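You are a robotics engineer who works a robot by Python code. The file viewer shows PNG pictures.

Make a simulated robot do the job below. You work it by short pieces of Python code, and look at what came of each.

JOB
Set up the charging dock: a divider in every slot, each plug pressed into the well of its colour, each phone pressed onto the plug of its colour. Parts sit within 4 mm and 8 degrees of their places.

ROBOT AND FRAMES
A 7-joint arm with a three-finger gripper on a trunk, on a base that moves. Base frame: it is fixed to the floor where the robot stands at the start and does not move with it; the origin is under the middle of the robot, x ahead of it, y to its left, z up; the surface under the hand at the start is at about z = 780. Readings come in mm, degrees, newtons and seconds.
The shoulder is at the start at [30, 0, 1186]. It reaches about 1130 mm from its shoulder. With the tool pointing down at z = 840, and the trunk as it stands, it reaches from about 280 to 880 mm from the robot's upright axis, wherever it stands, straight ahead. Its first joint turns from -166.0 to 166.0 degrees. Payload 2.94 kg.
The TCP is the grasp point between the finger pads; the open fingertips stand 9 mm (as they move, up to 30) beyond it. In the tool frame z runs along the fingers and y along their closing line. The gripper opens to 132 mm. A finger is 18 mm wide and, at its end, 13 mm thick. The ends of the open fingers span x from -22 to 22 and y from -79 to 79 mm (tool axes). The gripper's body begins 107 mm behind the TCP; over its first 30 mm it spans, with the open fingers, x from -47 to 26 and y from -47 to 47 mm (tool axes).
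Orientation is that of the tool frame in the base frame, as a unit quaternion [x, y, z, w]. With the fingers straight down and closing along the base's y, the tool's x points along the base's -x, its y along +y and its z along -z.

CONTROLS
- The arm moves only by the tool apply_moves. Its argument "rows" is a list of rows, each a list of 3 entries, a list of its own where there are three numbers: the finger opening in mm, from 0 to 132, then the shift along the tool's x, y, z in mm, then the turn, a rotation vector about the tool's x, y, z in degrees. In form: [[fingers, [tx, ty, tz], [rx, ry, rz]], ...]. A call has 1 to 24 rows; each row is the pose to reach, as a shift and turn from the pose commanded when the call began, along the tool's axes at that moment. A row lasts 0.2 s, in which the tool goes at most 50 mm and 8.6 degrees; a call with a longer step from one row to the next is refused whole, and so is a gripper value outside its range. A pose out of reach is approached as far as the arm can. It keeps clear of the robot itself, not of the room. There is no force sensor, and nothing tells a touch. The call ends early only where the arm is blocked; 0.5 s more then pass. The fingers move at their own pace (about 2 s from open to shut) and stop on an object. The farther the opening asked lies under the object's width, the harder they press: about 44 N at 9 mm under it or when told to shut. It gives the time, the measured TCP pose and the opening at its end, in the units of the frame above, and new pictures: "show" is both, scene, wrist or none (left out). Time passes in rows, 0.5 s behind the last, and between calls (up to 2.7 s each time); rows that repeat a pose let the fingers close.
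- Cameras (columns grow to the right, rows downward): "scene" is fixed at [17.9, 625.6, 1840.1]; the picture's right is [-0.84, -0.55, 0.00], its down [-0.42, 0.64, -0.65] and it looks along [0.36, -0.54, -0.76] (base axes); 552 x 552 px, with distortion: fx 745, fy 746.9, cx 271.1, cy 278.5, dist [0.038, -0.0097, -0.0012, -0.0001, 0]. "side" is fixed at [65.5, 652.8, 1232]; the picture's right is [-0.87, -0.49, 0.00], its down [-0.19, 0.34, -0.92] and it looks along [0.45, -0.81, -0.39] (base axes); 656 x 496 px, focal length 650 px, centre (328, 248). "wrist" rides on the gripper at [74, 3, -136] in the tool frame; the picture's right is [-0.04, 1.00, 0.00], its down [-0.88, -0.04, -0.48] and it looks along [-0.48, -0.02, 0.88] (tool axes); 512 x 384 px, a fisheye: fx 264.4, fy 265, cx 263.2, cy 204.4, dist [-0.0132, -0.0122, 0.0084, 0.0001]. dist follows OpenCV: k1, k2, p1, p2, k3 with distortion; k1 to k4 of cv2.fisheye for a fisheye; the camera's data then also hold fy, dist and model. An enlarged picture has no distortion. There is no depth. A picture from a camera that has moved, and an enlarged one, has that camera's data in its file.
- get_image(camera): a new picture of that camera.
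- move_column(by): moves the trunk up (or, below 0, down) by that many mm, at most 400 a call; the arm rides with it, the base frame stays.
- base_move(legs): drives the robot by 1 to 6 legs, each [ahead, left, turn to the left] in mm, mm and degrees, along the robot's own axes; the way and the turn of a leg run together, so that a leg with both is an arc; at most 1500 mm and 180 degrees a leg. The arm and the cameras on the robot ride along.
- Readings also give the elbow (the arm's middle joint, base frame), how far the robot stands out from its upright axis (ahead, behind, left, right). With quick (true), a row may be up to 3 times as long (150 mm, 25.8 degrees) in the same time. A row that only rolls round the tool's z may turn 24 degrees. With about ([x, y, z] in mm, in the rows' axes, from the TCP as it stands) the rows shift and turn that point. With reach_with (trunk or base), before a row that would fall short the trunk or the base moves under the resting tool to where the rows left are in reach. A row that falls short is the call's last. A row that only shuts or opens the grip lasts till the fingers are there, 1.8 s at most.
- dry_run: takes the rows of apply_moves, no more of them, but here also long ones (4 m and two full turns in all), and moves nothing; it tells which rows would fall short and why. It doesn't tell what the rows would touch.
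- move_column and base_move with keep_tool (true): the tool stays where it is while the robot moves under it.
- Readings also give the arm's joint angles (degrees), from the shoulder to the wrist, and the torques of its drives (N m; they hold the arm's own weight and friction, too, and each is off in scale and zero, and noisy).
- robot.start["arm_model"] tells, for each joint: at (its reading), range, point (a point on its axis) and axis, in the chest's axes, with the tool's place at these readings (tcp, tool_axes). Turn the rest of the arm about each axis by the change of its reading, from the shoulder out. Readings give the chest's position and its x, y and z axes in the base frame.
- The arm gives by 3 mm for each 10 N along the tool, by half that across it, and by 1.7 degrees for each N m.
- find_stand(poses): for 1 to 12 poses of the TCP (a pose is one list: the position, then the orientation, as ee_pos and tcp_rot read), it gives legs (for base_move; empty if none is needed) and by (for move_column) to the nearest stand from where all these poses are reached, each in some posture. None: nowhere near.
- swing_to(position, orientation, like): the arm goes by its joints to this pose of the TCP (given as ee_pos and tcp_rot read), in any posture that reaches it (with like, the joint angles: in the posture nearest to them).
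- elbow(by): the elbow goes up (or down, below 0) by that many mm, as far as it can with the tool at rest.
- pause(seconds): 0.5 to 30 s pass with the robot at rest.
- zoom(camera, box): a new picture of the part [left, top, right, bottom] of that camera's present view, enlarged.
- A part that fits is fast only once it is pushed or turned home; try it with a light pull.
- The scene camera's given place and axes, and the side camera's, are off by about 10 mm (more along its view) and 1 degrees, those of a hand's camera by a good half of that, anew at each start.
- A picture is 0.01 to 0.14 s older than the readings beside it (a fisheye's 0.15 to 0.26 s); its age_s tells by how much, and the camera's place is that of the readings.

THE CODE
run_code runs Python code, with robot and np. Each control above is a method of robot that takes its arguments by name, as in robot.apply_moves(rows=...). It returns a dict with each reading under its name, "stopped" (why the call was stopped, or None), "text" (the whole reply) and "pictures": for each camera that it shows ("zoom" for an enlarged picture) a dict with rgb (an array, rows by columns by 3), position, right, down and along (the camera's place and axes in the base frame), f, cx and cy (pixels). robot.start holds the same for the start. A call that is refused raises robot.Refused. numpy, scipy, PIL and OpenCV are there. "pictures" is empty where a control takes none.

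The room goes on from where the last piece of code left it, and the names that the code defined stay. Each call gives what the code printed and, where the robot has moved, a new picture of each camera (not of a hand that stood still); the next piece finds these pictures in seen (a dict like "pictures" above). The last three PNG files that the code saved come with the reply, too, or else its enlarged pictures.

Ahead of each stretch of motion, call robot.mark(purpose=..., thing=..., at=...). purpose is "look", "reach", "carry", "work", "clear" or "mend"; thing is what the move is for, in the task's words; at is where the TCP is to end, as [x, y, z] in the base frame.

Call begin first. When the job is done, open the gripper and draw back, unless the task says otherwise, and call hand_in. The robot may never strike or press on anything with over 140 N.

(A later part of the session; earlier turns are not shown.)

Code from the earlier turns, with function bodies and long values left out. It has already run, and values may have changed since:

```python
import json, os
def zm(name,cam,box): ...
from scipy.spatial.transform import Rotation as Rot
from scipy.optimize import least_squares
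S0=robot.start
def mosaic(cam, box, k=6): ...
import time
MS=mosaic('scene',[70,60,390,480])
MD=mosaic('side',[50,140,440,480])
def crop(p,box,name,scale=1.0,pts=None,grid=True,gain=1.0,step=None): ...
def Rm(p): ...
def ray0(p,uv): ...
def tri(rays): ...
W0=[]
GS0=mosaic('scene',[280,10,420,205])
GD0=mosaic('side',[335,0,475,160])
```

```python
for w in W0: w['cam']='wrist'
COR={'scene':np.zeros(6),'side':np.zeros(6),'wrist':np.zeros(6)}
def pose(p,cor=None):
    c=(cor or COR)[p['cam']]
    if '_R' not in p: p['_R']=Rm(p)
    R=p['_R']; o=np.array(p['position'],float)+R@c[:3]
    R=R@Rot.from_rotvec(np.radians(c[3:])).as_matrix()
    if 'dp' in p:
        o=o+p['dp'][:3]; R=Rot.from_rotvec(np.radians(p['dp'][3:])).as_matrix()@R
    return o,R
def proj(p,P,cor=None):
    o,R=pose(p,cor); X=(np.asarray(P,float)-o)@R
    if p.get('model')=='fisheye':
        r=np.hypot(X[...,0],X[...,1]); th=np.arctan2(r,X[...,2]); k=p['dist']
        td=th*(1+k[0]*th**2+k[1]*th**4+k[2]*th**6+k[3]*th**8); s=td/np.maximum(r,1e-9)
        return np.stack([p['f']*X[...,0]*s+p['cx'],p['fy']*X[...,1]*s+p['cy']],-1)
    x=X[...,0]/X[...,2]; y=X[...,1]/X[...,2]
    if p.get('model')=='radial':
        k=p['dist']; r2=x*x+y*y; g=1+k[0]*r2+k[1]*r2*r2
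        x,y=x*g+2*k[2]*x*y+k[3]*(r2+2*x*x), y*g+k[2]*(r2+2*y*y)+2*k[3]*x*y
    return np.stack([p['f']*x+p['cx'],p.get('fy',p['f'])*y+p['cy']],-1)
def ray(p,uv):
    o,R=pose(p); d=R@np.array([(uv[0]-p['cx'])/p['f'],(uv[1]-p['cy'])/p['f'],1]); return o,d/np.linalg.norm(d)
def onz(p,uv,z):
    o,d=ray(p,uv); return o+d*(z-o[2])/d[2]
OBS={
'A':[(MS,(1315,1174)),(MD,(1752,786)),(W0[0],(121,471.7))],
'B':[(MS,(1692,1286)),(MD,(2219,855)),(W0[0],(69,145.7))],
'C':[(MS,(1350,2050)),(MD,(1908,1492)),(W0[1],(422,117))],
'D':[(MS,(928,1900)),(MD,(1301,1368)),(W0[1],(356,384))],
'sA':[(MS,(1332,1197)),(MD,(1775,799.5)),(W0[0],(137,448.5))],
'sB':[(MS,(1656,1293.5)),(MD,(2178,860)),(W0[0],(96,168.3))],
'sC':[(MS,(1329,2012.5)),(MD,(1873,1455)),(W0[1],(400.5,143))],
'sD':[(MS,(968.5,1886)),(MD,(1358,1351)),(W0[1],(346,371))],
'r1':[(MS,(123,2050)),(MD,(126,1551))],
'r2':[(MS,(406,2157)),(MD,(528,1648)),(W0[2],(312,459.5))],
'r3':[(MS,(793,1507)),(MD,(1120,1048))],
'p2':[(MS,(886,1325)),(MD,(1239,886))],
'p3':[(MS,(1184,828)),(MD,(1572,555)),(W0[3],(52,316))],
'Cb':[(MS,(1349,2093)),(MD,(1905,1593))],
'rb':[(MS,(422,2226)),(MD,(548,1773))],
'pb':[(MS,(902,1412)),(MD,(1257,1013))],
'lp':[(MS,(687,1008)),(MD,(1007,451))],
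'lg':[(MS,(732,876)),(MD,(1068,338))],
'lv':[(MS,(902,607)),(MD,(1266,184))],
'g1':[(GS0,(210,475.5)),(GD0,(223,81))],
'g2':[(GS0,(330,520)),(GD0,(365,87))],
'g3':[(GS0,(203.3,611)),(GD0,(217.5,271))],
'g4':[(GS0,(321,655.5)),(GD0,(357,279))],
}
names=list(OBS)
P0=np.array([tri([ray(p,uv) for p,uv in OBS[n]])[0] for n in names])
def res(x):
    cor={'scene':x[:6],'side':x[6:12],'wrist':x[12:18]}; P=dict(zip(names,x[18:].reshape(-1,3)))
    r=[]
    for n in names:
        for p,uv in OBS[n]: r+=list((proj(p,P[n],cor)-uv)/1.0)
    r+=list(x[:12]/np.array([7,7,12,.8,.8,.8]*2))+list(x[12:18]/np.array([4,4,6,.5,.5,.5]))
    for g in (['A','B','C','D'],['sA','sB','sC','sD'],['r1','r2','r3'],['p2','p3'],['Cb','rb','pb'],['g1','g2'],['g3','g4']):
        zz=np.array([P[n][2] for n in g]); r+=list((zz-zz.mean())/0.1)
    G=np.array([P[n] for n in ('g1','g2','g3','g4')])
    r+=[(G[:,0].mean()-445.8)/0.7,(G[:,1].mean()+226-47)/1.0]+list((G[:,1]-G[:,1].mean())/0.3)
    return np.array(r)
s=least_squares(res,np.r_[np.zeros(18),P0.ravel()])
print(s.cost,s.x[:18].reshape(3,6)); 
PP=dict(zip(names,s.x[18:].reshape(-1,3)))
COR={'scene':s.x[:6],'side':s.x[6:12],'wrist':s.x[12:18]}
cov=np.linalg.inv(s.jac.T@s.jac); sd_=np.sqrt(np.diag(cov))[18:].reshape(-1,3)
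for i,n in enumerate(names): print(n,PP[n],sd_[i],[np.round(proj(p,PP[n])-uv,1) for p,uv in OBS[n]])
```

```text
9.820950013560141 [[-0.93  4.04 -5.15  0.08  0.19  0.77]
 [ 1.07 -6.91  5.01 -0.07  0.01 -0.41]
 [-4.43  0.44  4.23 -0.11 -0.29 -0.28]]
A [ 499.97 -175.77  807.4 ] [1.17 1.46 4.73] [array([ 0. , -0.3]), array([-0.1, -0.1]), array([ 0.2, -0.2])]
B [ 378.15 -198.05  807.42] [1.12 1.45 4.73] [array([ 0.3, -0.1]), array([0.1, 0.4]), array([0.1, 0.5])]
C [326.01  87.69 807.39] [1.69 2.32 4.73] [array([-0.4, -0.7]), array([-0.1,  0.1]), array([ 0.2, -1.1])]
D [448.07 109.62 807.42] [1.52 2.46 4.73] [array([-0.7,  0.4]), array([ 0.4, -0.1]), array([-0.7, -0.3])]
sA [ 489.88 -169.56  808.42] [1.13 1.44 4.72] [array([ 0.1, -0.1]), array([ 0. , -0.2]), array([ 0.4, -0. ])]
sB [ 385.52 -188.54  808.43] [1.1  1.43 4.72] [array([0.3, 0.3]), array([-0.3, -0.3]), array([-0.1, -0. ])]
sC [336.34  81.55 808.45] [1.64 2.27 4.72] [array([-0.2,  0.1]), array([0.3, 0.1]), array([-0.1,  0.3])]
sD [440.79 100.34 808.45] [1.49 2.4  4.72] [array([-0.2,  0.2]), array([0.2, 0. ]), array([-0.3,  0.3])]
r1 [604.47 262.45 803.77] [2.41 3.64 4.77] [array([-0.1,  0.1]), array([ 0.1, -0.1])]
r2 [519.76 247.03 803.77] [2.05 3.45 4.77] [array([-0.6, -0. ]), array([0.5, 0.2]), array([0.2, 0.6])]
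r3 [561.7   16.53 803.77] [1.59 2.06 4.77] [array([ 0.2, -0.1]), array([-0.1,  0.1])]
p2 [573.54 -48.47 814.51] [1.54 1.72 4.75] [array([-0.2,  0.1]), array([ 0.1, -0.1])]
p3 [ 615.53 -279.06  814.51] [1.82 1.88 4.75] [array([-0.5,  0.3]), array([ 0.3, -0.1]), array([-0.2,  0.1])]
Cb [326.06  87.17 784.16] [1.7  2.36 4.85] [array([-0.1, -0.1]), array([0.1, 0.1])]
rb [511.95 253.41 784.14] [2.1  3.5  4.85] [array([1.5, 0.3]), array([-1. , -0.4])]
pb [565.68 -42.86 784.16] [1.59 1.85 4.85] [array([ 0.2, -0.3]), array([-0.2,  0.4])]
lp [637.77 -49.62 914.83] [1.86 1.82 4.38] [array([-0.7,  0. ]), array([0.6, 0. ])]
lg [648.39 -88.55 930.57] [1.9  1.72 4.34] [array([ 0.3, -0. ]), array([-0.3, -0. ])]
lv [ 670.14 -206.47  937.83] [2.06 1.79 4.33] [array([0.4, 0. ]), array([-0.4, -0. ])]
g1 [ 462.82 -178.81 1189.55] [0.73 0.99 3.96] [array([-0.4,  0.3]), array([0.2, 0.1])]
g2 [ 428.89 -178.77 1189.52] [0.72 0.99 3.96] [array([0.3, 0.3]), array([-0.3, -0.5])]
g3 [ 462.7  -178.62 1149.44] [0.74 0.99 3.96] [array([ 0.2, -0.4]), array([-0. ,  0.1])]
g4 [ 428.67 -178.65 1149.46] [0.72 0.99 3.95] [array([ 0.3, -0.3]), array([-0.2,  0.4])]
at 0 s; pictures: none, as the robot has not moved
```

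```python
zt=807.4
c=(PP['A']+PP['B']+PP['C']+PP['D'])/4
v=(PP['C']+PP['D']-PP['A']-PP['B'])[:2]; yaw=np.degrees(np.arctan2(-v[0],v[1])); print(c,yaw,np.linalg.norm(v)/2,np.linalg.norm(PP['A']-PP['B']))
def Rz(a): a=np.radians(a); return np.array([[np.cos(a),-np.sin(a),0],[np.sin(a),np.cos(a),0],[0,0,1]])
def loc(P,c=c,yaw=yaw): return (np.array(P)-c)@Rz(yaw)
for n,q in dict(slot0=[(1391,1239),(1577,1296),(1572,1305),(1385,1249)],slot6=[(1063,1877),(1270,1949),(1264,1961),(1057,1889)],well0=[(1410,1284),(1523,1318),(1505,1357),(1391,1322)],well5=[(1142,1815),(1266,1856),(1243,1904),(1119,1861)],pat0=[(1602,1330),(1652,1345),(1623,1406),(1574,1390)],pat5=[(1351,1871),(1406,1889),(1372,1963),(1317,1944)]).items():
    print(n,[loc(onz(MS,u,zt))[:2] for u in q])
# well depth
for d in (10,12,14,16): print(d,proj(MS,onz(MS,(1142,1815),zt)-[0,0,d]))
print('blue plug')
for a,b in [((1132,1207),(1534,816)),((1170,1224),(1584,828)),((1235,1157),(1654,779)),((1171,1270),(1583,902)),((1133,1250),(1535,889))]:
    print(tri([ray(MS,a),ray(MD,b)]))
print('div rack')
for a,b in [((88,2068),(67,1573)),((415,2193),(541,1689)),((827,1499),(1162,1041))]:
    print(tri([ray(MS,a),ray(MD,b)]))
print('phone rack')
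for a,b in [((897,1351),(1252,908)),((1211,821),(1603,551))]:
    print(tri([ray(MS,a),ray(MD,b)]))
print(onz(MS,(600,1257),813.5))
crop(MS,[100,1100,420,1420],'a',2.5)
crop(MS,[700,2000,980,2480],'b',2)
```

```text
[413.05 -44.13 807.41] 10.322951668313337 290.26384859451105 123.84221142874321
slot0 [array([  30.23, -128.54]), array([ -30.61, -128.12]), array([ -30.4 , -124.12]), array([  30.48, -124.  ])]
slot6 [array([ 30.63, 124.01]), array([-30.68, 124.14]), array([-30.59, 128.29]), array([ 30.59, 128.21])]
well0 [array([  18.32, -113.54]), array([ -18.32, -113.62]), array([-18.51, -97.01]), array([ 18.28, -97.08])]
well5 [array([18.47, 97.  ]), array([-18.49,  96.64]), array([-18.48, 113.52]), array([ 18.42, 113.4 ])]
pat0 [array([ -42.13, -118.1 ]), array([ -58.07, -118.14]), array([-57.67, -92.26]), array([-42.06, -92.63])]
pat5 [array([-41.96,  92.4 ]), array([-58.04,  92.2 ]), array([-57.9 , 117.87]), array([-41.91, 117.86])]
10 [1142.61 1835.2 ]
12 [1142.73 1839.22]
14 [1142.86 1843.22]
16 [1142.98 1847.21]
blue plug
(array([ 541.71, -134.78,  805.56]), [0.14608851287201102, 0.1460885128720142])
(array([ 527.69, -135.62,  805.17]), [0.2536727944791083, 0.25367279447895175])
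(array([ 525.72, -169.45,  805.96]), [0.11236665528677596, 0.11236665528677293])
(array([ 527.42, -134.95,  784.29]), [0.06207560746393812, 0.0620756074638469])
(array([ 542.3 , -135.73,  784.01]), [0.019802879354794703, 0.01980287935470632])
div rack
(array([609.27, 271.52, 802.93]), [0.2299049692823787, 0.22990496928216064])
(array([511.29, 253.3 , 802.36]), [0.2766570352852684, 0.276657035285315])
(array([555.19,   8.85, 803.75]), [0.1815305074269865, 0.18153050742712415])
phone rack
(array([565.79, -42.94, 812.84]), [0.13749143904714706, 0.13749143904697175])
(array([ 609.92, -287.36,  814.05]), [0.05109098737998448, 0.05109098737976707])
[663.89 -24.6  813.5 ]
at 0 s; pictures: a.png, b.png
```

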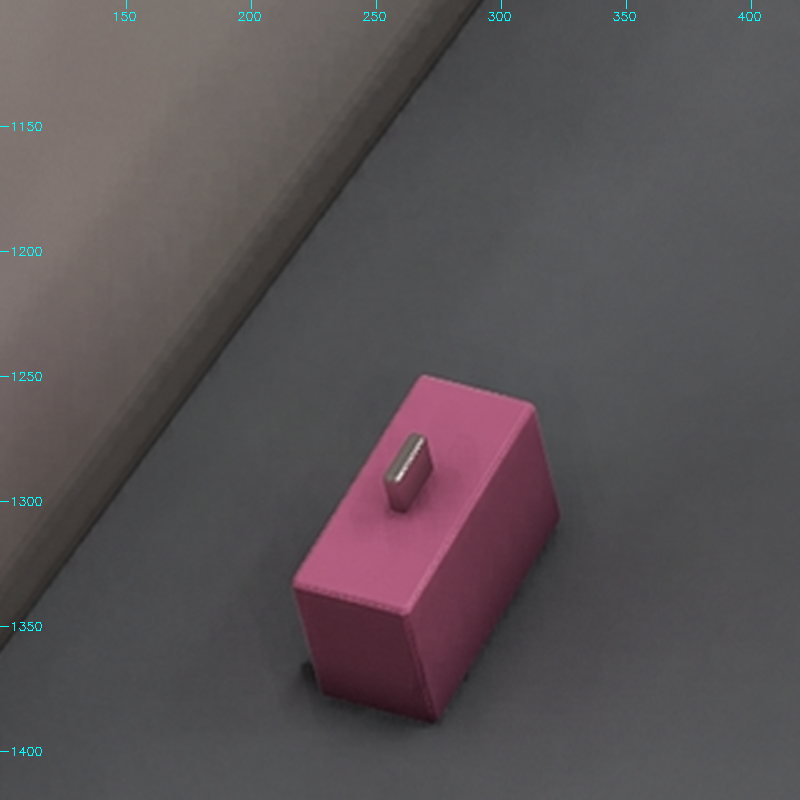

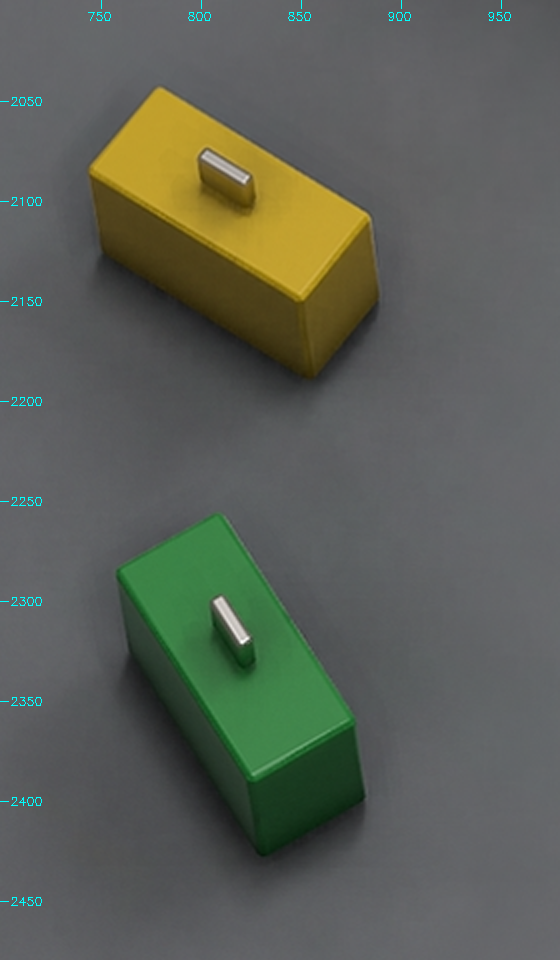

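```python
from scipy.ndimage import map_coordinates, gaussian_filter
COLS=['purple','orange','green','pink','blue','yellow']   # wells from -v to +v
PH=['blue','purple','orange','yellow','green','pink']     # rack from -v to +v
M=dict(zt=784.1,dx=413.05,dy=-44.13,da=10.32,dW=124,dL=290,dH=23.2,pitch=42.05,sW=61.,sT=4.2,wW=36.9,wT=16.6,
       pL=35.5,pT=15.2,pH=22.)
# plug first guesses from top-face corners in the scene mosaic
tops=dict(blue=[(1132,1207),(1170,1224),(1235,1157),(1197,1137)],yellow=[(744,2085),(780,2042),(886,2107),(851,2150)],green=[(758,2286),(810,2256),(877,2359),(826,2390)],
 pink=[(217,1333),(269,1249),(314,1261),(263,1345)],orange=[(185,1645),(222,1548),(273,1554),(236,1650)],purple=[(585,909),(683,873),(702,896),(604,933)])
for k,q in tops.items():
    Q=np.array([onz(MS,u,806) for u in q]); cc=Q.mean(0); e1=(Q[1]-Q[0]+Q[2]-Q[3])/2; e2=(Q[3]-Q[0]+Q[2]-Q[1])/2
    e=e1 if np.linalg.norm(e1)>np.linalg.norm(e2) else e2
    a=(np.degrees(np.arctan2(e[1],e[0]))+90)%180-90
    M[k+'x'],M[k+'y'],M[k+'a']=cc[0],cc[1],a
    print(k,cc,a,np.linalg.norm(e1),np.linalg.norm(e2))
def rect(w,t,z=0,u=0,v=0):
    c=[np.array([u+a*w/2,v+b*t/2,z]) for a,b in ((-1,-1),(1,-1),(1,1),(-1,1))]
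    return [(c[i],c[(i+1)%4]) for i in range(4)]
def boxedges(w,t,z0,z1,bottom=True):
    E=rect(w,t,z1)+[(np.array([a*w/2,b*t/2,z0]),np.array([a*w/2,b*t/2,z1])) for a,b in ((-1,-1),(1,-1),(1,1),(-1,1))]
    return E+(rect(w,t,z0) if bottom else [])
def samp(E,step=2.0,m=1.2):
    # (edge index, t) samples
    out=[]
    for i,(a,b) in enumerate(E):
        L=np.linalg.norm(b-a); mm=min(m,L*0.3); n=max(2,int((L-2*mm)/step))
        out+=[(i,t) for t in np.linspace(mm/L,1-mm/L,n)]
    o=np.array(out); return o[:,0].astype(int),o[:,1]
def dock_edges(M):
    E=rect(M['dW'],M['dL'])
    for i in range(7): E+=rect(M['sW'],M['sT'],0,0,(i-3)*M['pitch'])
    for i in range(6): E+=rect(M['wW'],M['wT'],0,0,(i-2.5)*M['pitch'])
    E+=boxedges(M['dW'],M['dL'],-M['dH'],0)[4:]
    return np.array(E)@Rz(M['da']).T+[M['dx'],M['dy'],M['zt']+M['dH']]
def plug_edges(M,k):
    return np.array(boxedges(M['pL'],M['pT'],0,M['pH']))@Rz(M[k+'a']).T+[M[k+'x'],M[k+'y'],M['zt']]
def blocked(o,P,boxes,eps=0.35):
    P=np.asarray(P); bl=np.zeros(len(P),bool)
    for cc,R,h in boxes:
        a=(P-cc)@R; b=(o-cc)@R; d=b-a; hh=np.asarray(h)-eps
        with np.errstate(divide='ignore',invalid='ignore'):
            t1=(-hh-a)/d; t2=(hh-a)/d
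        tn=np.nanmax(np.minimum(t1,t2),1); tf=np.nanmin(np.maximum(t1,t2),1)
        bl|=(tn<tf)&(tf>0)&(tn<1)
    return bl
def simg(p,sig=1.0):
    if '_g' not in p:
        p['_g']=gaussian_filter(p['rgb'].astype(np.float32),(sig,sig,0))
    return p['_g']
def search(p,uv,n,r,thr=2.0):
    g=simg(p); s=np.arange(-r-1,r+1.01,0.5); tg=np.stack([-n[:,1],n[:,0]],1)
    prof=0
    for k in (-2,-1,0,1,2):
        X=uv[:,None,:]+s[None,:,None]*n[:,None,:]+k*tg[:,None,:]
        prof=prof+np.stack([map_coordinates(g[...,c],[X[...,1],X[...,0]],order=1,mode='nearest') for c in range(3)],-1)/5
    d=np.linalg.norm(prof[:,2:]-prof[:,:-2],axis=-1); ss=s[1:-1]
    i=np.argmax((d*np.exp(-0.5*(ss/(r*0.9))**2))[:,1:-1],1)+1; ar=np.arange(len(uv))
    for _ in range(3):
        i=np.clip(i+np.where(d[ar,i+1]>d[ar,i],1,np.where(d[ar,i-1]>d[ar,i],-1,0)),1,len(ss)-2)
    a,b,c_=d[ar,i-1],d[ar,i],d[ar,i+1]
    ok=(b>=a)&(b>=c_)&(b>thr)
    off=ss[i]+0.5*np.clip(0.5*(a-c_)/np.minimum(a-2*b+c_,-1e-6),-1,1)
    return off,ok,b
def match(p,E,it,boxes,r,thr=2.0,mask=None):
    i,t=it; P=E[i,0]+(E[i,1]-E[i,0])*t[:,None]; d=E[i,1]-E[i,0]; d=d/np.linalg.norm(d,axis=1)[:,None]
    o,R=pose(p); uv=proj(p,P); tg=proj(p,P+0.3*d)-uv; ln=np.linalg.norm(tg,axis=1); tg=tg/np.maximum(ln,1e-9)[:,None]; n=np.stack([-tg[:,1],tg[:,0]],1)
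    H,W=p['rgb'].shape[:2]
    vis=(~blocked(o,P,boxes))&(uv[:,0]>r+3)&(uv[:,0]<W-r-4)&(uv[:,1]>r+3)&(uv[:,1]<H-r-4)&((P-o)@R[:,2]>20)
    if mask is not None: vis&=mask(p,uv,P)
    k=np.where(vis)[0]
    if len(k)==0: return None
    off,ok,b=search(p,uv[k],n[k],r,thr); k=k[ok]
    if len(k)==0: return None
    return dict(p=p,i=i[k],t=t[k],n=n[k],q=uv[k]+n[k]*off[ok][:,None],b=b[ok])
def mres(m,E,cor=None):
    P=E[m['i'],0]+(E[m['i'],1]-E[m['i'],0])*m['t'][:,None]
    return ((proj(m['p'],P,cor)-m['q'])*m['n']).sum(1)
def lines(p,E,boxes=None,n=24):
    out=[]
    for a,b in E:
        P=a+(b-a)*np.linspace(0,1,n)[:,None]; uv=proj(p,P)
        vis=~blocked(pose(p)[0],P,boxes) if boxes else np.ones(n,bool)
        cur=[]
        for u,v_ in zip(uv,vis):
            if v_: cur.append(u)
            else:
                if len(cur)>1: out.append(np.array(cur))
                cur=[]
        if len(cur)>1: out.append(np.array(cur))
    return out
# dividers / phones first guesses
for nm,a,b in [('div6 top L',(135,1891),(178,1243)),('div0 top L',(510,1336),(772,795))]:
    print(nm,tri([ray(MS,a),ray(MD,b)]))
# wall foot
print([onz(MS,u,784) for u in [(100,1362),(290,1100),(660,615),(520,795)]])
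```

```text
blue [ 533.69 -152.29  806.  ] 87.58429054056967 14.278741603283109 35.19252310577342
yellow [438.63 175.13 806.  ] -1.350411207204445 15.645892596569842 35.453683365021675
green [399.15 228.54 806.  ] -24.429342725856657 15.299101771831715 34.8133613475598
pink [745.22  38.26 806.  ] -75.537196111465 35.67677747470546 15.429864713076402
orange [678.56 132.68 806.  ] -66.73543402334994 35.28871294942477 15.20950119261602
purple [ 752.26 -161.12  806.  ] 61.433721445380485 35.4453754674475 13.281447495055897
div6 top L (array([601.18, 244.26, 860.6 ]), [0.7281548005081782, 0.7281548005083368])
div0 top L (array([636.7 ,  43.33, 861.12]), [0.5781848423025145, 0.5781848423027203])
[array([786.65,  73.62, 784.  ]), array([809.42, -43.37, 784.  ]), array([ 852.91, -298.98,  784.  ]), array([ 836.51, -197.51,  784.  ])]
at 0 s; pictures: none, as the robot has not moved
```

```python
for u in [(408,390),(511,410),(405,398)]: 
    P=onz(W0[2],u,0); print(P,loc(P))
for u in [(511,165),(360,487)]: 
    P=onz(W0[2],u,784); print('table end',P,loc(P))
a=zm('a','scene',[0,330,220,550]); b=zm('b','side',[0,240,330,490]); cc=zm('c','wrist',[400,90,512,260])
```

```text
[ 720.8  1415.45    0.  ] [ 564.32 1380.8  -807.41]
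[ 765.79 1626.51    0.  ] [ 646.4  1580.39 -807.41]
[ 735.48 1419.4     0.  ] [ 579.47 1382.05 -807.41]
table end [373.19 282.99 784.  ] [ 19.4  328.97 -23.41]
table end [547.3  313.52 784.  ] [196.17 327.8  -23.41]
at 0 s; pictures: a.png, b.png, c.png
```

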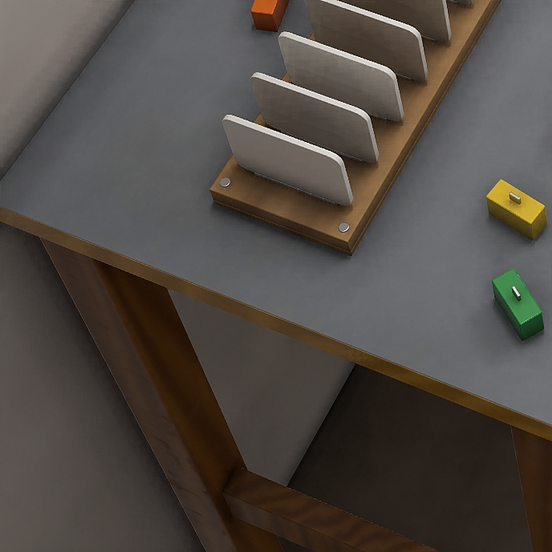

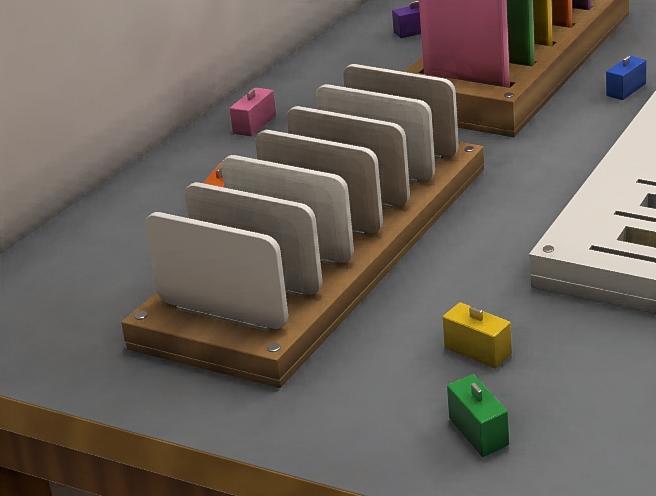

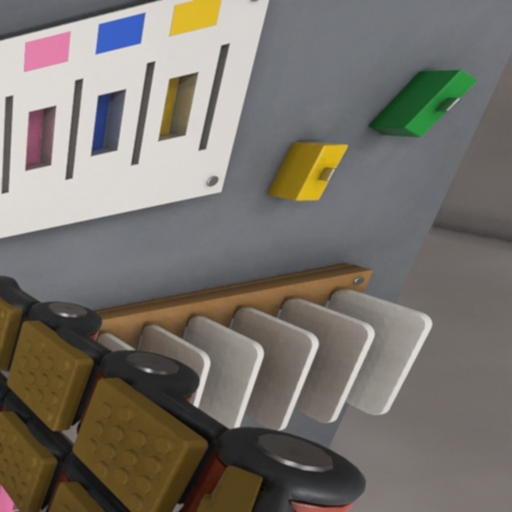

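```python
a['cam']='scene'; b['cam']='side'; cc['cam']='wrist'
for u in [(355,365),(289,485)]:
    P=onz(a,u,0); print('wall foot',P,loc(P))
for u in [(0,180),(135,0),(0,208),(60,100)]:
    P=onz(a,u,784); print('table back',P,loc(P))
for u in [(0,250),(350,8)]:
    P=onz(b,u,784); print('table back side',P,loc(P))
w=robot.zoom(camera='wrist',box=[200,250,420,340])['pictures']['zoom']; w['cam']='wrist'
crop(w,[0,0,w['rgb'].shape[1],w['rgb'].shape[0]],'a',2)
crop(MS,[0,560,760,1500],'b',1,gain=1.5)
```

```text
wall foot [795.02  71.47   0.  ] [ 396.5    45.28 -807.41]
wall foot [768.65 208.99   0.  ] [ 395.21  185.3  -807.41]
table back [740.31 333.09 784.  ] [389.56 312.47 -23.41]
table back [767.83 178.   784.  ] [388.85 154.96 -23.41]
table back [724.93 347.97 784.  ] [377.1  329.86 -23.41]
table back [752.04 266.99 784.  ] [389.25 245.34 -23.41]
table back side [759.68 242.08 784.  ] [392.3  219.46 -23.41]
table back side [ 838.69 -172.66  784.  ] [ 395.71 -202.73  -23.41]
at 0 s; pictures: a.png, b.png
```

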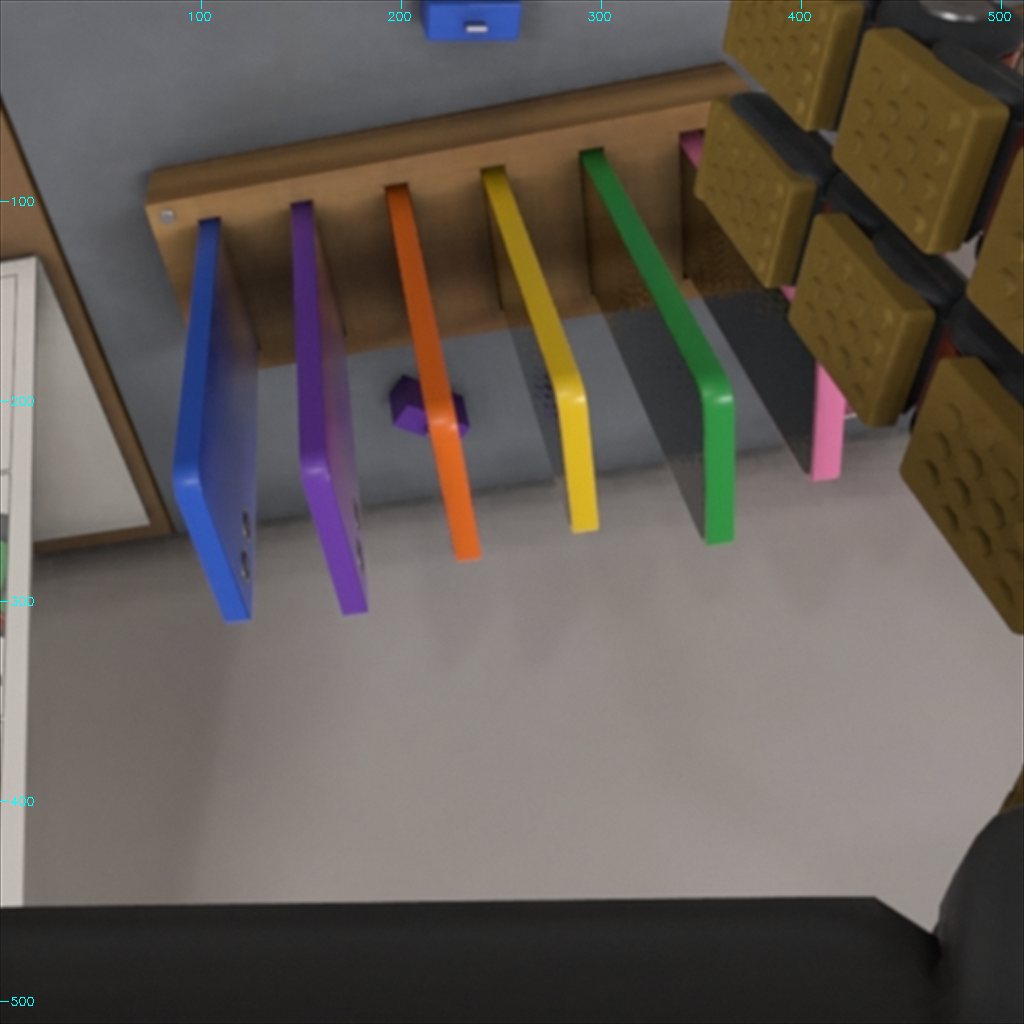

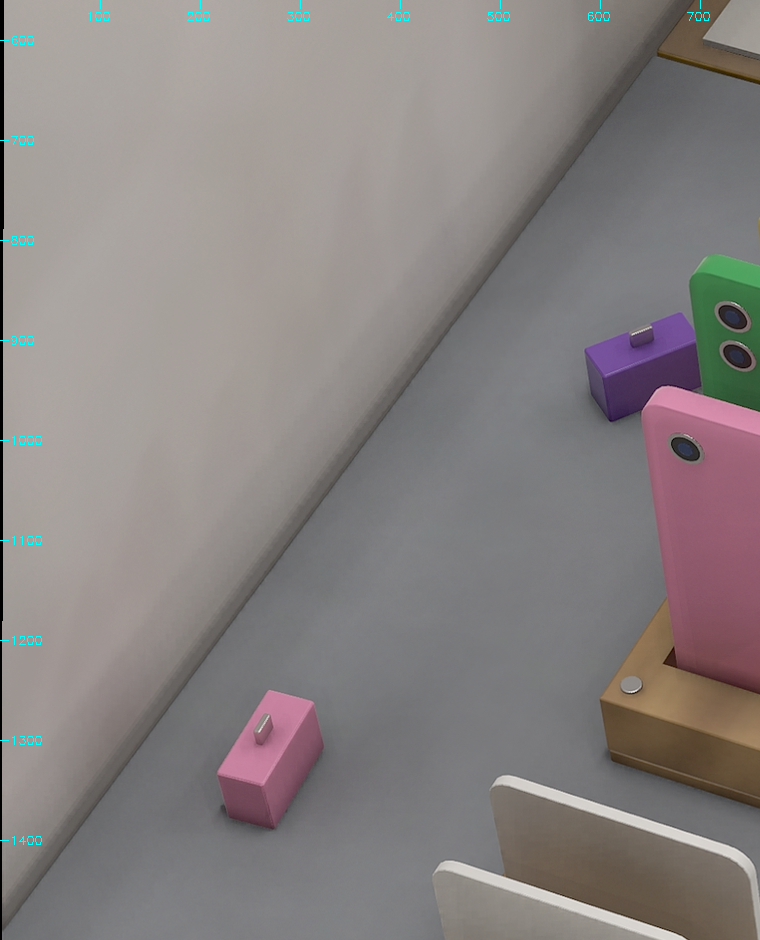

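```python
M['purplea']=58
M.update(dict(rx=582.3,ry=140.2,ra=10.3,rW=100.,rL=248.5,rH=19.,vW=84.,vT=4.5,vH=57.,vp=34.,
              qx=637.1,qy=-156.2,qa=10.3,qW=100.,qL=248.5,qH=29.5,qp=40.))
def rrect_edges(w,t,z0,z1,r=7):
    # straight parts of the outline of a rounded plate in the u-z plane, both faces
    E=[]
    for b in (-1,1):
        y=b*t/2
        E+=[(np.array([-w/2+r,y,z1]),np.array([w/2-r,y,z1]))]
        for a in (-1,1): E+=[(np.array([a*w/2,y,z0+r]),np.array([a*w/2,y,z1-r]))]
    return np.array(E)
for i in range(7): M[f'v{i}u']=0.;M[f'v{i}v']=0.;M[f'v{i}t']=0.
def div_pose(M,i):
    R=Rz(M['ra']); cc=np.array([M['rx'],M['ry'],M['zt']+M['rH']])+R@[M[f'v{i}u'],(i-3)*M['vp']+M[f'v{i}v'],0]
    return cc,R@Rot.from_euler('x',M[f'v{i}t'],degrees=True).as_matrix()
def div_edges(M,i):
    cc,R=div_pose(M,i); return rrect_edges(M['vW'],M['vT'],2,M['vH'],9)@R.T+cc
ph0=dict(blue=(72,143,9),purple=(70,140,9),orange=(68,125,9),yellow=(66,120,9),green=(72,135,9),pink=(64,118,9))
for k in PH:
    M[k+'W'],M[k+'H'],M[k+'T']=ph0[k]; M[k+'u']=0.;M[k+'v']=0.;M[k+'t']=0.
def ph_pose(M,k):
    i=PH.index(k); R=Rz(M['qa']); cc=np.array([M['qx'],M['qy'],M['zt']+M['qH']])+R@[M[k+'u'],(i-2.5)*M['qp']+M[k+'v'],0]
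    return cc,R@Rot.from_euler('x',M[k+'t'],degrees=True).as_matrix()
def ph_edges(M,k):
    cc,R=ph_pose(M,k); return rrect_edges(M[k+'W'],M[k+'T'],-8,M[k+'H'],10)@R.T+cc
def rack_edges(M,s): return np.array(boxedges(M[s+'W'],M[s+'L'],0,M[s+'H']))@Rz(M[s+'a']).T+[M[s+'x'],M[s+'y'],M['zt']]
def boxes0(M):
    B=[(np.array([M[s+'x'],M[s+'y'],M['zt']+M[s+'H']/2]),Rz(M[s+'a']),[M[s+'W']/2,M[s+'L']/2,M[s+'H']/2]) for s in 'drq']
    B+=[(np.array([M[k+'x'],M[k+'y'],M['zt']+M['pH']/2]),Rz(M[k+'a']),[M['pL']/2,M['pT']/2,M['pH']/2]) for k in COLS]
    for i in range(7):
        cc,R=div_pose(M,i); B.append((cc+R[:,2]*M['vH']/2,R,[M['vW']/2,M['vT']/2,M['vH']/2]))
    for k in PH:
        cc,R=ph_pose(M,k); B.append((cc+R[:,2]*M[k+'H']/2,R,[M[k+'W']/2,M[k+'T']/2,M[k+'H']/2]))
    return B
# phone first guesses: points on the top +v edge and near/far vertical edges of the +v face, on the plane of that face
def onplane(p,uv,P,n):
    o,d=ray(p,uv); return o+d*((P-o)@n)/(d@n)
qc=np.array([M['qx'],M['qy'],M['zt']+M['qH']]); Rq=Rz(M['qa'])
g=dict(pink=[(1080,405),(958,450),(1208,500)],green=[(1150,292),(1020,330),(1288,400)],yellow=[(1250,282),None,(1348,400)],orange=[(1280,226),(1165,250),(1410,350)],purple=[(1340,141),(1221,170),(1472,300)],blue=[(1400,118),None,(1526,300)])
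for k in PH:
    P=qc+Rq@[0,(PH.index(k)-2.5)*40+4.5,0]
    print(k,[((onplane(MD,u,P,Rq[:,1])-qc)@Rq) for u in g[k] if u])
B=boxes0(M)
L=sum([lines(MD,div_edges(M,i),B) for i in range(7)],[])+lines(MD,rack_edges(M,'r'),B)
crop(MD,[40,760,1220,1780],'c',0.85,pts=L)
```

```text
blue [array([  0.06, -95.5 , 134.91]), array([-37.41, -95.5 ,  85.56])]
purple [array([  0.97, -55.5 , 138.5 ]), array([ 36.92, -55.5 , 126.84]), array([-37.01, -55.5 ,  97.5 ])]
orange [array([  1.23, -15.5 , 125.71]), array([ 35.19, -15.5 , 115.54]), array([-35.22, -15.5 ,  95.47])]
yellow [array([ -8.31,  24.5 , 123.11]), array([-34.62,  24.5 ,  94.5 ])]
green [array([ -0.08,  64.5 , 131.45]), array([ 36.42,  64.5 , 117.55]), array([-36.23,  64.5 , 107.75])]
pink [array([ -0.34, 104.5 , 115.27]), array([ 33.36, 104.5 ,  99.71]), array([-32.95, 104.5 ,  95.31])]
at 0 s; pictures: c.png
```

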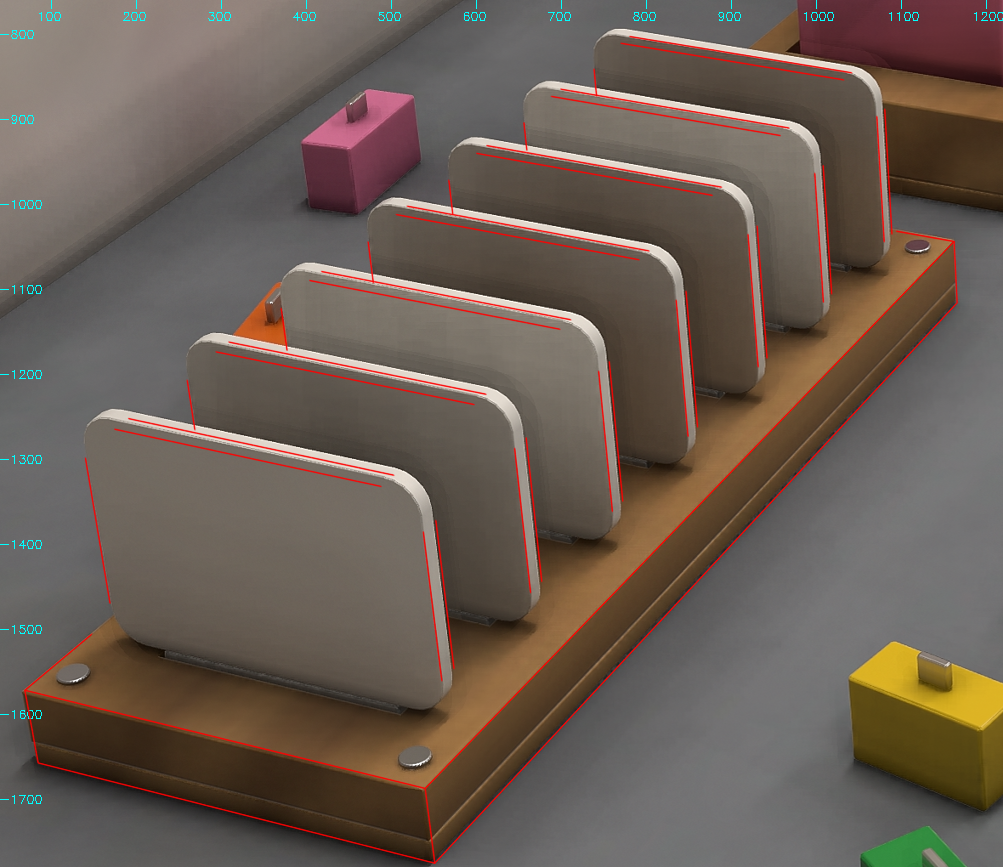

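```python
M['vH']=58.0
for k,(w_,h_) in dict(blue=(75,135),purple=(74,138.5),orange=(70.4,125.7),yellow=(69,123),green=(72.6,131.5),pink=(66.3,115.3)).items(): M[k+'W']=w_;M[k+'H']=h_
OBJ={'dock':dock_edges,'r':lambda M:rack_edges(M,'r'),'q':lambda M:rack_edges(M,'q')}
for k in COLS: OBJ['pl'+k]=lambda M,k=k:plug_edges(M,k)
for i in range(7): OBJ[f'v{i}']=lambda M,i=i:div_edges(M,i)
for k in PH: OBJ['ph'+k]=lambda M,k=k:ph_edges(M,k)
SAMP={n:samp(f(M),2.5) for n,f in OBJ.items()}
def wmask(p,uv,P):
    # hide what the open fingers cover in the start wrist picture
    if p['cam']!='wrist': return np.ones(len(uv),bool)
    f=dict(S0['pictures']['wrist']); f['cam']='wrist'; u=proj(f,P)
    return ~((u[:,0]>362)&(u[:,1]>160+np.maximum(0,u[:,0]-400)*0.45))
w['cam']='wrist'
PICS=[MS,MD]+W0+[w,cc]
def fit(keys,objs,pics,rs,camfit=False,verbose=True):
    global COR
    for r in rs:
        B=boxes0(M); ms={}
        for n in objs:
            E=OBJ[n](M); ms[n]=[m for m in (match(p,E,SAMP[n],B,r,mask=wmask) for p in pics) if m]
        x0=np.array([M[k] for k in keys]+(list(np.r_[COR['scene'],COR['side'],COR['wrist']]) if camfit else []))
        nk=len(keys)
        def f(x):
            MM=dict(M); MM.update(zip(keys,x)); cor={'scene':x[nk:nk+6],'side':x[nk+6:nk+12],'wrist':x[nk+12:]} if camfit else COR
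            R=[]
            for n in objs:
                E=OBJ[n](MM); R+=[mres(m,E,cor) for m in ms[n]]
            R.append((x[:nk]-x0[:nk])*0.3)
            if camfit:
                R.append((x[nk+12:]-COR['wrist'])*np.array([50,50,50,5,5,100]))
            return np.concatenate(R)
        s=least_squares(f,x0,loss='soft_l1' if r>3 else 'cauchy',f_scale=0.7,max_nfev=12,x_scale='jac')
        M.update(zip(keys,s.x[:nk]))
        if camfit: x=s.x; COR={'scene':x[nk:nk+6].copy(),'side':x[nk+6:nk+12].copy(),'wrist':x[nk+12:].copy()}
        if verbose: print(r,len(s.fun),np.median(np.abs(s.fun)))
t=time.time()
fit(['dx','dy','da','dW','dL','dH','zt','pitch','sW','sT','wW','wT'],['dock'],PICS,[5,3])
fit([k+a for k in COLS for a in 'xya']+['pL','pT','pH'],['pl'+k for k in COLS],PICS,[8,5,3])
fit(['rx','ry','ra','rW','rL','rH','qx','qy','qa','qW','qL','qH'],['r','q'],PICS,[5,3])
fit(['vW','vT','vH']+[f'v{i}{a}' for i in range(7) for a in 'uvt'],[f'v{i}' for i in range(7)],PICS,[5,3])
fit([k+a for k in PH for a in 'WHTuvt'],['ph'+k for k in PH],PICS,[6,4,3])
print(time.time()-t); print({k:round(v,2) for k,v in M.items()})
B=boxes0(M)
def allL(p): return sum([lines(p,f(M),B) for f in OBJ.values()],[])
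crop(MS,[520,420,1300,1460],'b',1.0,pts=allL(MS))
crop(MD,[820,40,1700,1060],'c',1.0,pts=allL(MD))
crop(w,[0,0,512,400],'a',2,pts=allL(w))
```

```text
5 4163 0.14345973670495535
3 4166 0.13418782483153976
8 1346 0.6225256062643809
5 1348 0.523577752524428
3 1339 0.4923570893504078
5 2046 0.4668092616157187
3 2052 0.4389762485020585
5 1422 0.22259948486746772
3 1423 0.19623863199712666
6 2858 0.20615298364305318
4 2863 0.19819295237566092
3 2862 0.19502942410271473
7.476252317428589
{'zt': np.float64(784.53), 'dx': np.float64(413.22), 'dy': np.float64(-44.15), 'da': np.float64(10.32), 'dW': np.float64(124.19), 'dL': np.float64(290.62), 'dH': np.float64(22.94), 'pitch': np.float64(42.07), 'sW': np.float64(60.97), 'sT': np.float64(4.84), 'wW': np.float64(36.94), 'wT': np.float64(16.87), 'pL': np.float64(35.6), 'pT': np.float64(15.76), 'pH': np.float64(20.47), 'bluex': np.float64(534.26), 'bluey': np.float64(-152.9), 'bluea': np.float64(88.37), 'yellowx': np.float64(438.94), 'yellowy': np.float64(174.88), 'yellowa': np.float64(-1.51), 'greenx': np.float64(399.63), 'greeny': np.float64(228.24), 'greena': np.float64(-25.59), 'pinkx': np.float64(745.96), 'pinky': np.float64(38.13), 'pinka': np.float64(-75.19), 'orangex': np.float64(679.28), 'orangey': np.float64(132.44), 'orangea': np.float64(-66.07), 'purplex': np.float64(752.84), 'purpley': np.float64(-160.92), 'purplea': np.float64(60.7), 'rx': np.float64(582.71), 'ry': np.float64(139.66), 'ra': np.float64(10.33), 'rW': np.float64(100.39), 'rL': np.float64(249.99), 'rH': np.float64(18.42), 'vW': np.float64(83.73), 'vT': np.float64(3.78), 'vH': np.float64(58.85), 'vp': 34.0, 'qx': np.float64(636.59), 'qy': np.float64(-155.97), 'qa': np.float64(10.25), 'qW': np.float64(99.93), 'qL': np.float64(250.39), 'qH': np.float64(29.1),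 'qp': 40.0, 'v0u': np.float64(0.42), 'v0v': np.float64(-0.52), 'v0t': np.float64(-0.22), 'v1u': np.float64(0.37), 'v1v': np.float64(-0.27), 'v1t': np.float64(-0.02), 'v2u': np.float64(0.45), 'v2v': np.float64(-0.48), 'v2t': np.float64(-0.3), 'v3u': np.float64(0.4), 'v3v': np.float64(-0.26), 'v3t': np.float64(-0.13), 'v4u': np.float64(0.33), 'v4v': np.float64(-0.02), 'v4t': np.float64(0.09), 'v5u': np.float64(0.34), 'v5v': np.float64(-0.02), 'v5t': np.float64(0.03), 'v6u': np.float64(0.35), 'v6v': np.float64(-0.05), 'v6t': np.float64(-0.06), 'blueW': np.float64(74.92), 'blueH': np.float64(136.08), 'blueT': np.float64(8.28), 'blueu': np.float64(0.54), 'bluev': np.float64(-0.39), 'bluet': np.float64(-0.03), 'purpleW': np.float64(74.88), 'purpleH': np.float64(139.04), 'purpleT': np.float64(8.43), 'purpleu': np.float64(0.49), 'purplev': np.float64(-0.46), 'purplet': np.float64(-0.07), 'orangeW': np.float64(71.85), 'orangeH': np.float64(125.94), 'orangeT': np.float64(8.44), 'orangeu': np.float64(0.48), 'orangev': np.float64(-0.42), 'oranget': np.float64(-0.04), 'yellowW': np.float64(69.71), 'yellowH': np.float64(121.88), 'yellowT': np.float64(8.55), 'yellowu': np.float64(0.45), 'yellowv': np.float64(-0.36), 'yellowt': np.float64(0.02), 'greenW': np.float64(73.8), 'greenH': np.float64(132.04), 'greenT': np.float64(8.28), 'greenu': np.float64(0.37), 'greenv': np.float64(-0.32), 'greent': np.float64(-0.14), 'pinkW': np.float64(67.88), 'pinkH': np.float64(116.03), 'pinkT': np.float64(8.28), 'pinku': np.float64(0.24), 'pinkv': np.float64(0.1), 'pinkt': np.float64(-0.03)}
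at 0 s; pictures: b.png, c.png, a.png
```

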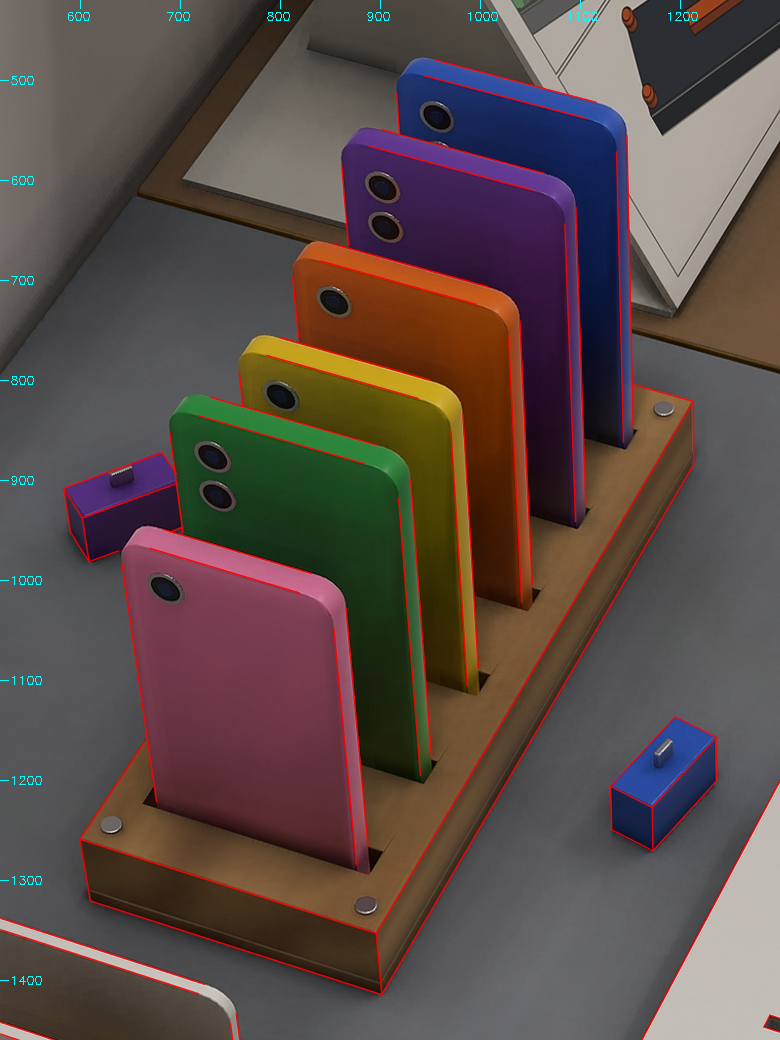

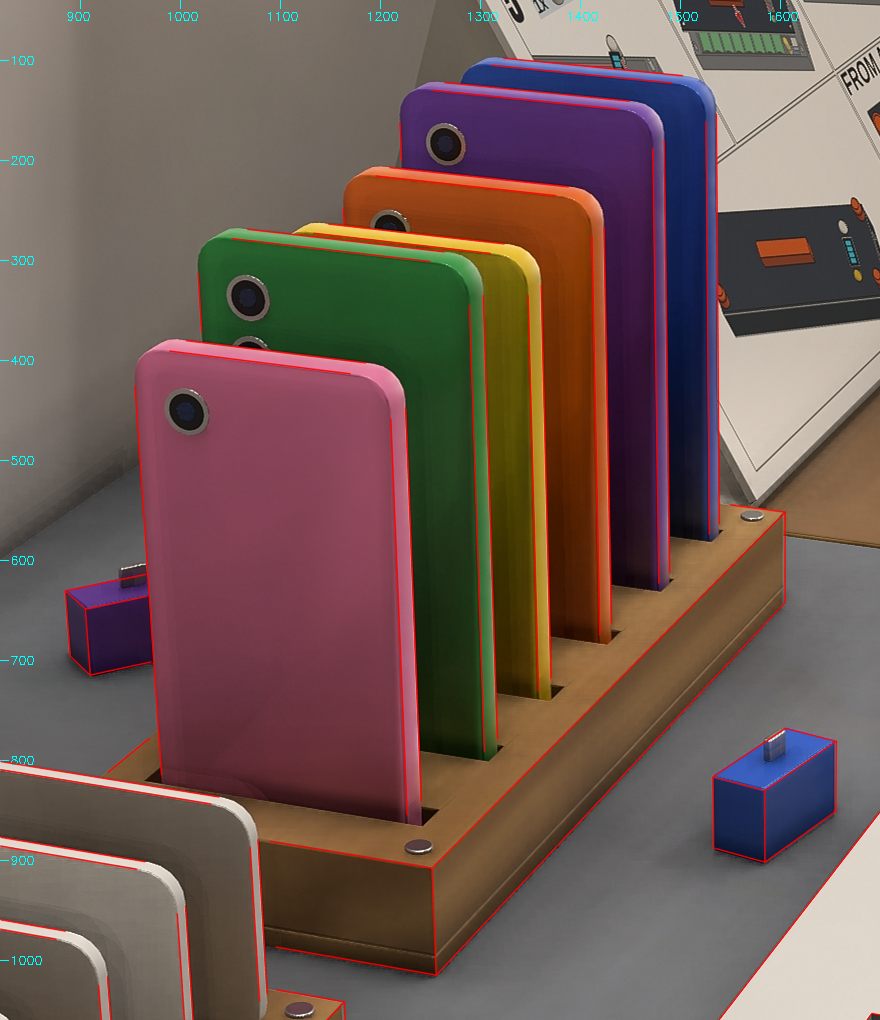

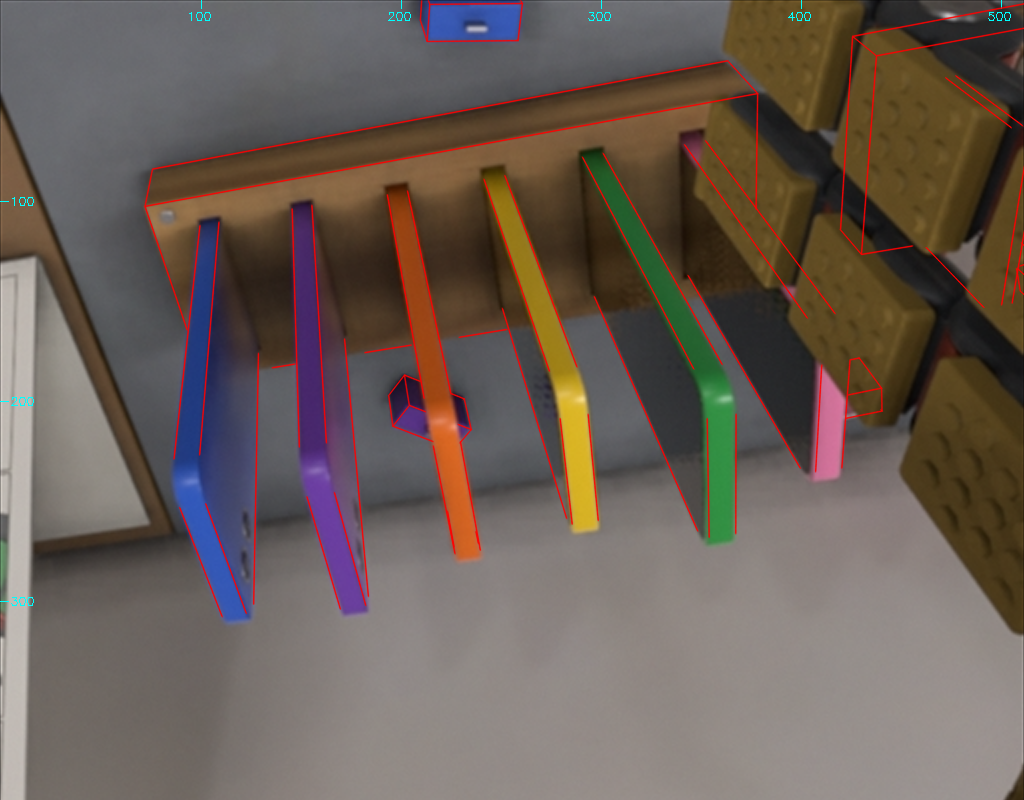

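```python
def tcp_of(r): return np.array(r['ee_pos'],float),Rot.from_quat(r['tcp_rot']).as_matrix()
T0,R0=tcp_of(S0)
gp=dict(k1=((239,797),(311,523)),k2=((235,867),(307,641)),k3=((233,932),(304,756)),piv=((323,610),(404,322)),
 k1b=((160,766),(202,513)),k3b=((160,901),(199,745)),
 t1=((467,487),(527,425)),t2=((458,558),(519,530)),t3=((449,626),(512,635)),tpadA=((371,707),(419,752)),tpadB=((420,722),(486,761)),tpadC=((379,636),(426,657)),tpadD=((429,650),(492,664)),
 cam1=((505,484),(620,124)),cam2=((640,468),(786,96)),cam3=((566,547),(702,185)),cam4=((590,408),(722,45)))
for k,(a_,b_) in gp.items():
    P,e=tri([ray(GS0,np.array(a_)/0.9),ray(GD0,b_)]); print(k,(P-T0)@R0,round(e[0],2))
for k in ('g1','g2','g3','g4'): print(k,(PP[k]-T0)@R0)
print('wristcam',(pose(W0[0])[0]-T0)@R0)
# silhouettes in the side view on the x=0 / y=0 planes
for n,u in dict(fingertip=(270,882),kn_out=(216,745),kn_in=(313,760)).items(): print(n,(onplane(GD0,u,T0+R0@[13,0,0],R0[:,0])-T0)@R0)
crop(GD0,[100,440,560,900],'a',2)
crop(GS0,[80,480,560,1130],'b',1.5)
wl=robot.zoom(camera='wrist',box=[100,185,175,260])['pictures']['zoom']; wl['cam']='wrist'; crop(wl,[0,0,512,512],'c',1.5)
```

```text
k1 [ 23.32  80.55 -78.13] 0.2
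k2 [ 23.61  80.94 -52.71] 0.22
k3 [ 23.57  79.84 -27.07] 0.15
piv [  24.96   39.27 -116.66] 0.65
k1b [ -2.51  81.01 -78.25] 0.06
k3b [ -2.04  79.29 -26.61] 0.41
t1 [ 10.58 -78.72 -80.06] 0.12
t2 [ 10.4  -78.04 -54.15] 0.15
t3 [  9.78 -78.57 -27.53] 0.05
tpadA [ -7.83 -63.8    1.92] 0.25
tpadB [  8.98 -66.75   2.88] 0.34
tpadC [ -9.84 -69.62 -21.45] 0.05
tpadD [  6.83 -72.6  -20.83] 0.31
cam1 [  63.58   13.84 -158.2 ] 0.09
cam2 [  94.51   -4.25 -164.13] 0.2
cam3 [  83.96   15.24 -146.41] 0.11
cam4 [  76.92   -8.44 -174.07] 0.92
g1 [ -16.69   47.19 -166.09]
g2 [  17.24   47.23 -165.99]
g3 [ -16.65   47.38 -125.97]
g4 [  17.38   47.35 -125.92]
wristcam [  71.76    1.28 -133.54]
fingertip [13.   72.04  4.5 ]
kn_out [ 13.  103.  -32.6]
kn_in [ 13.    50.7  -19.59]
at 0 s; pictures: a.png, b.png, c.png
```

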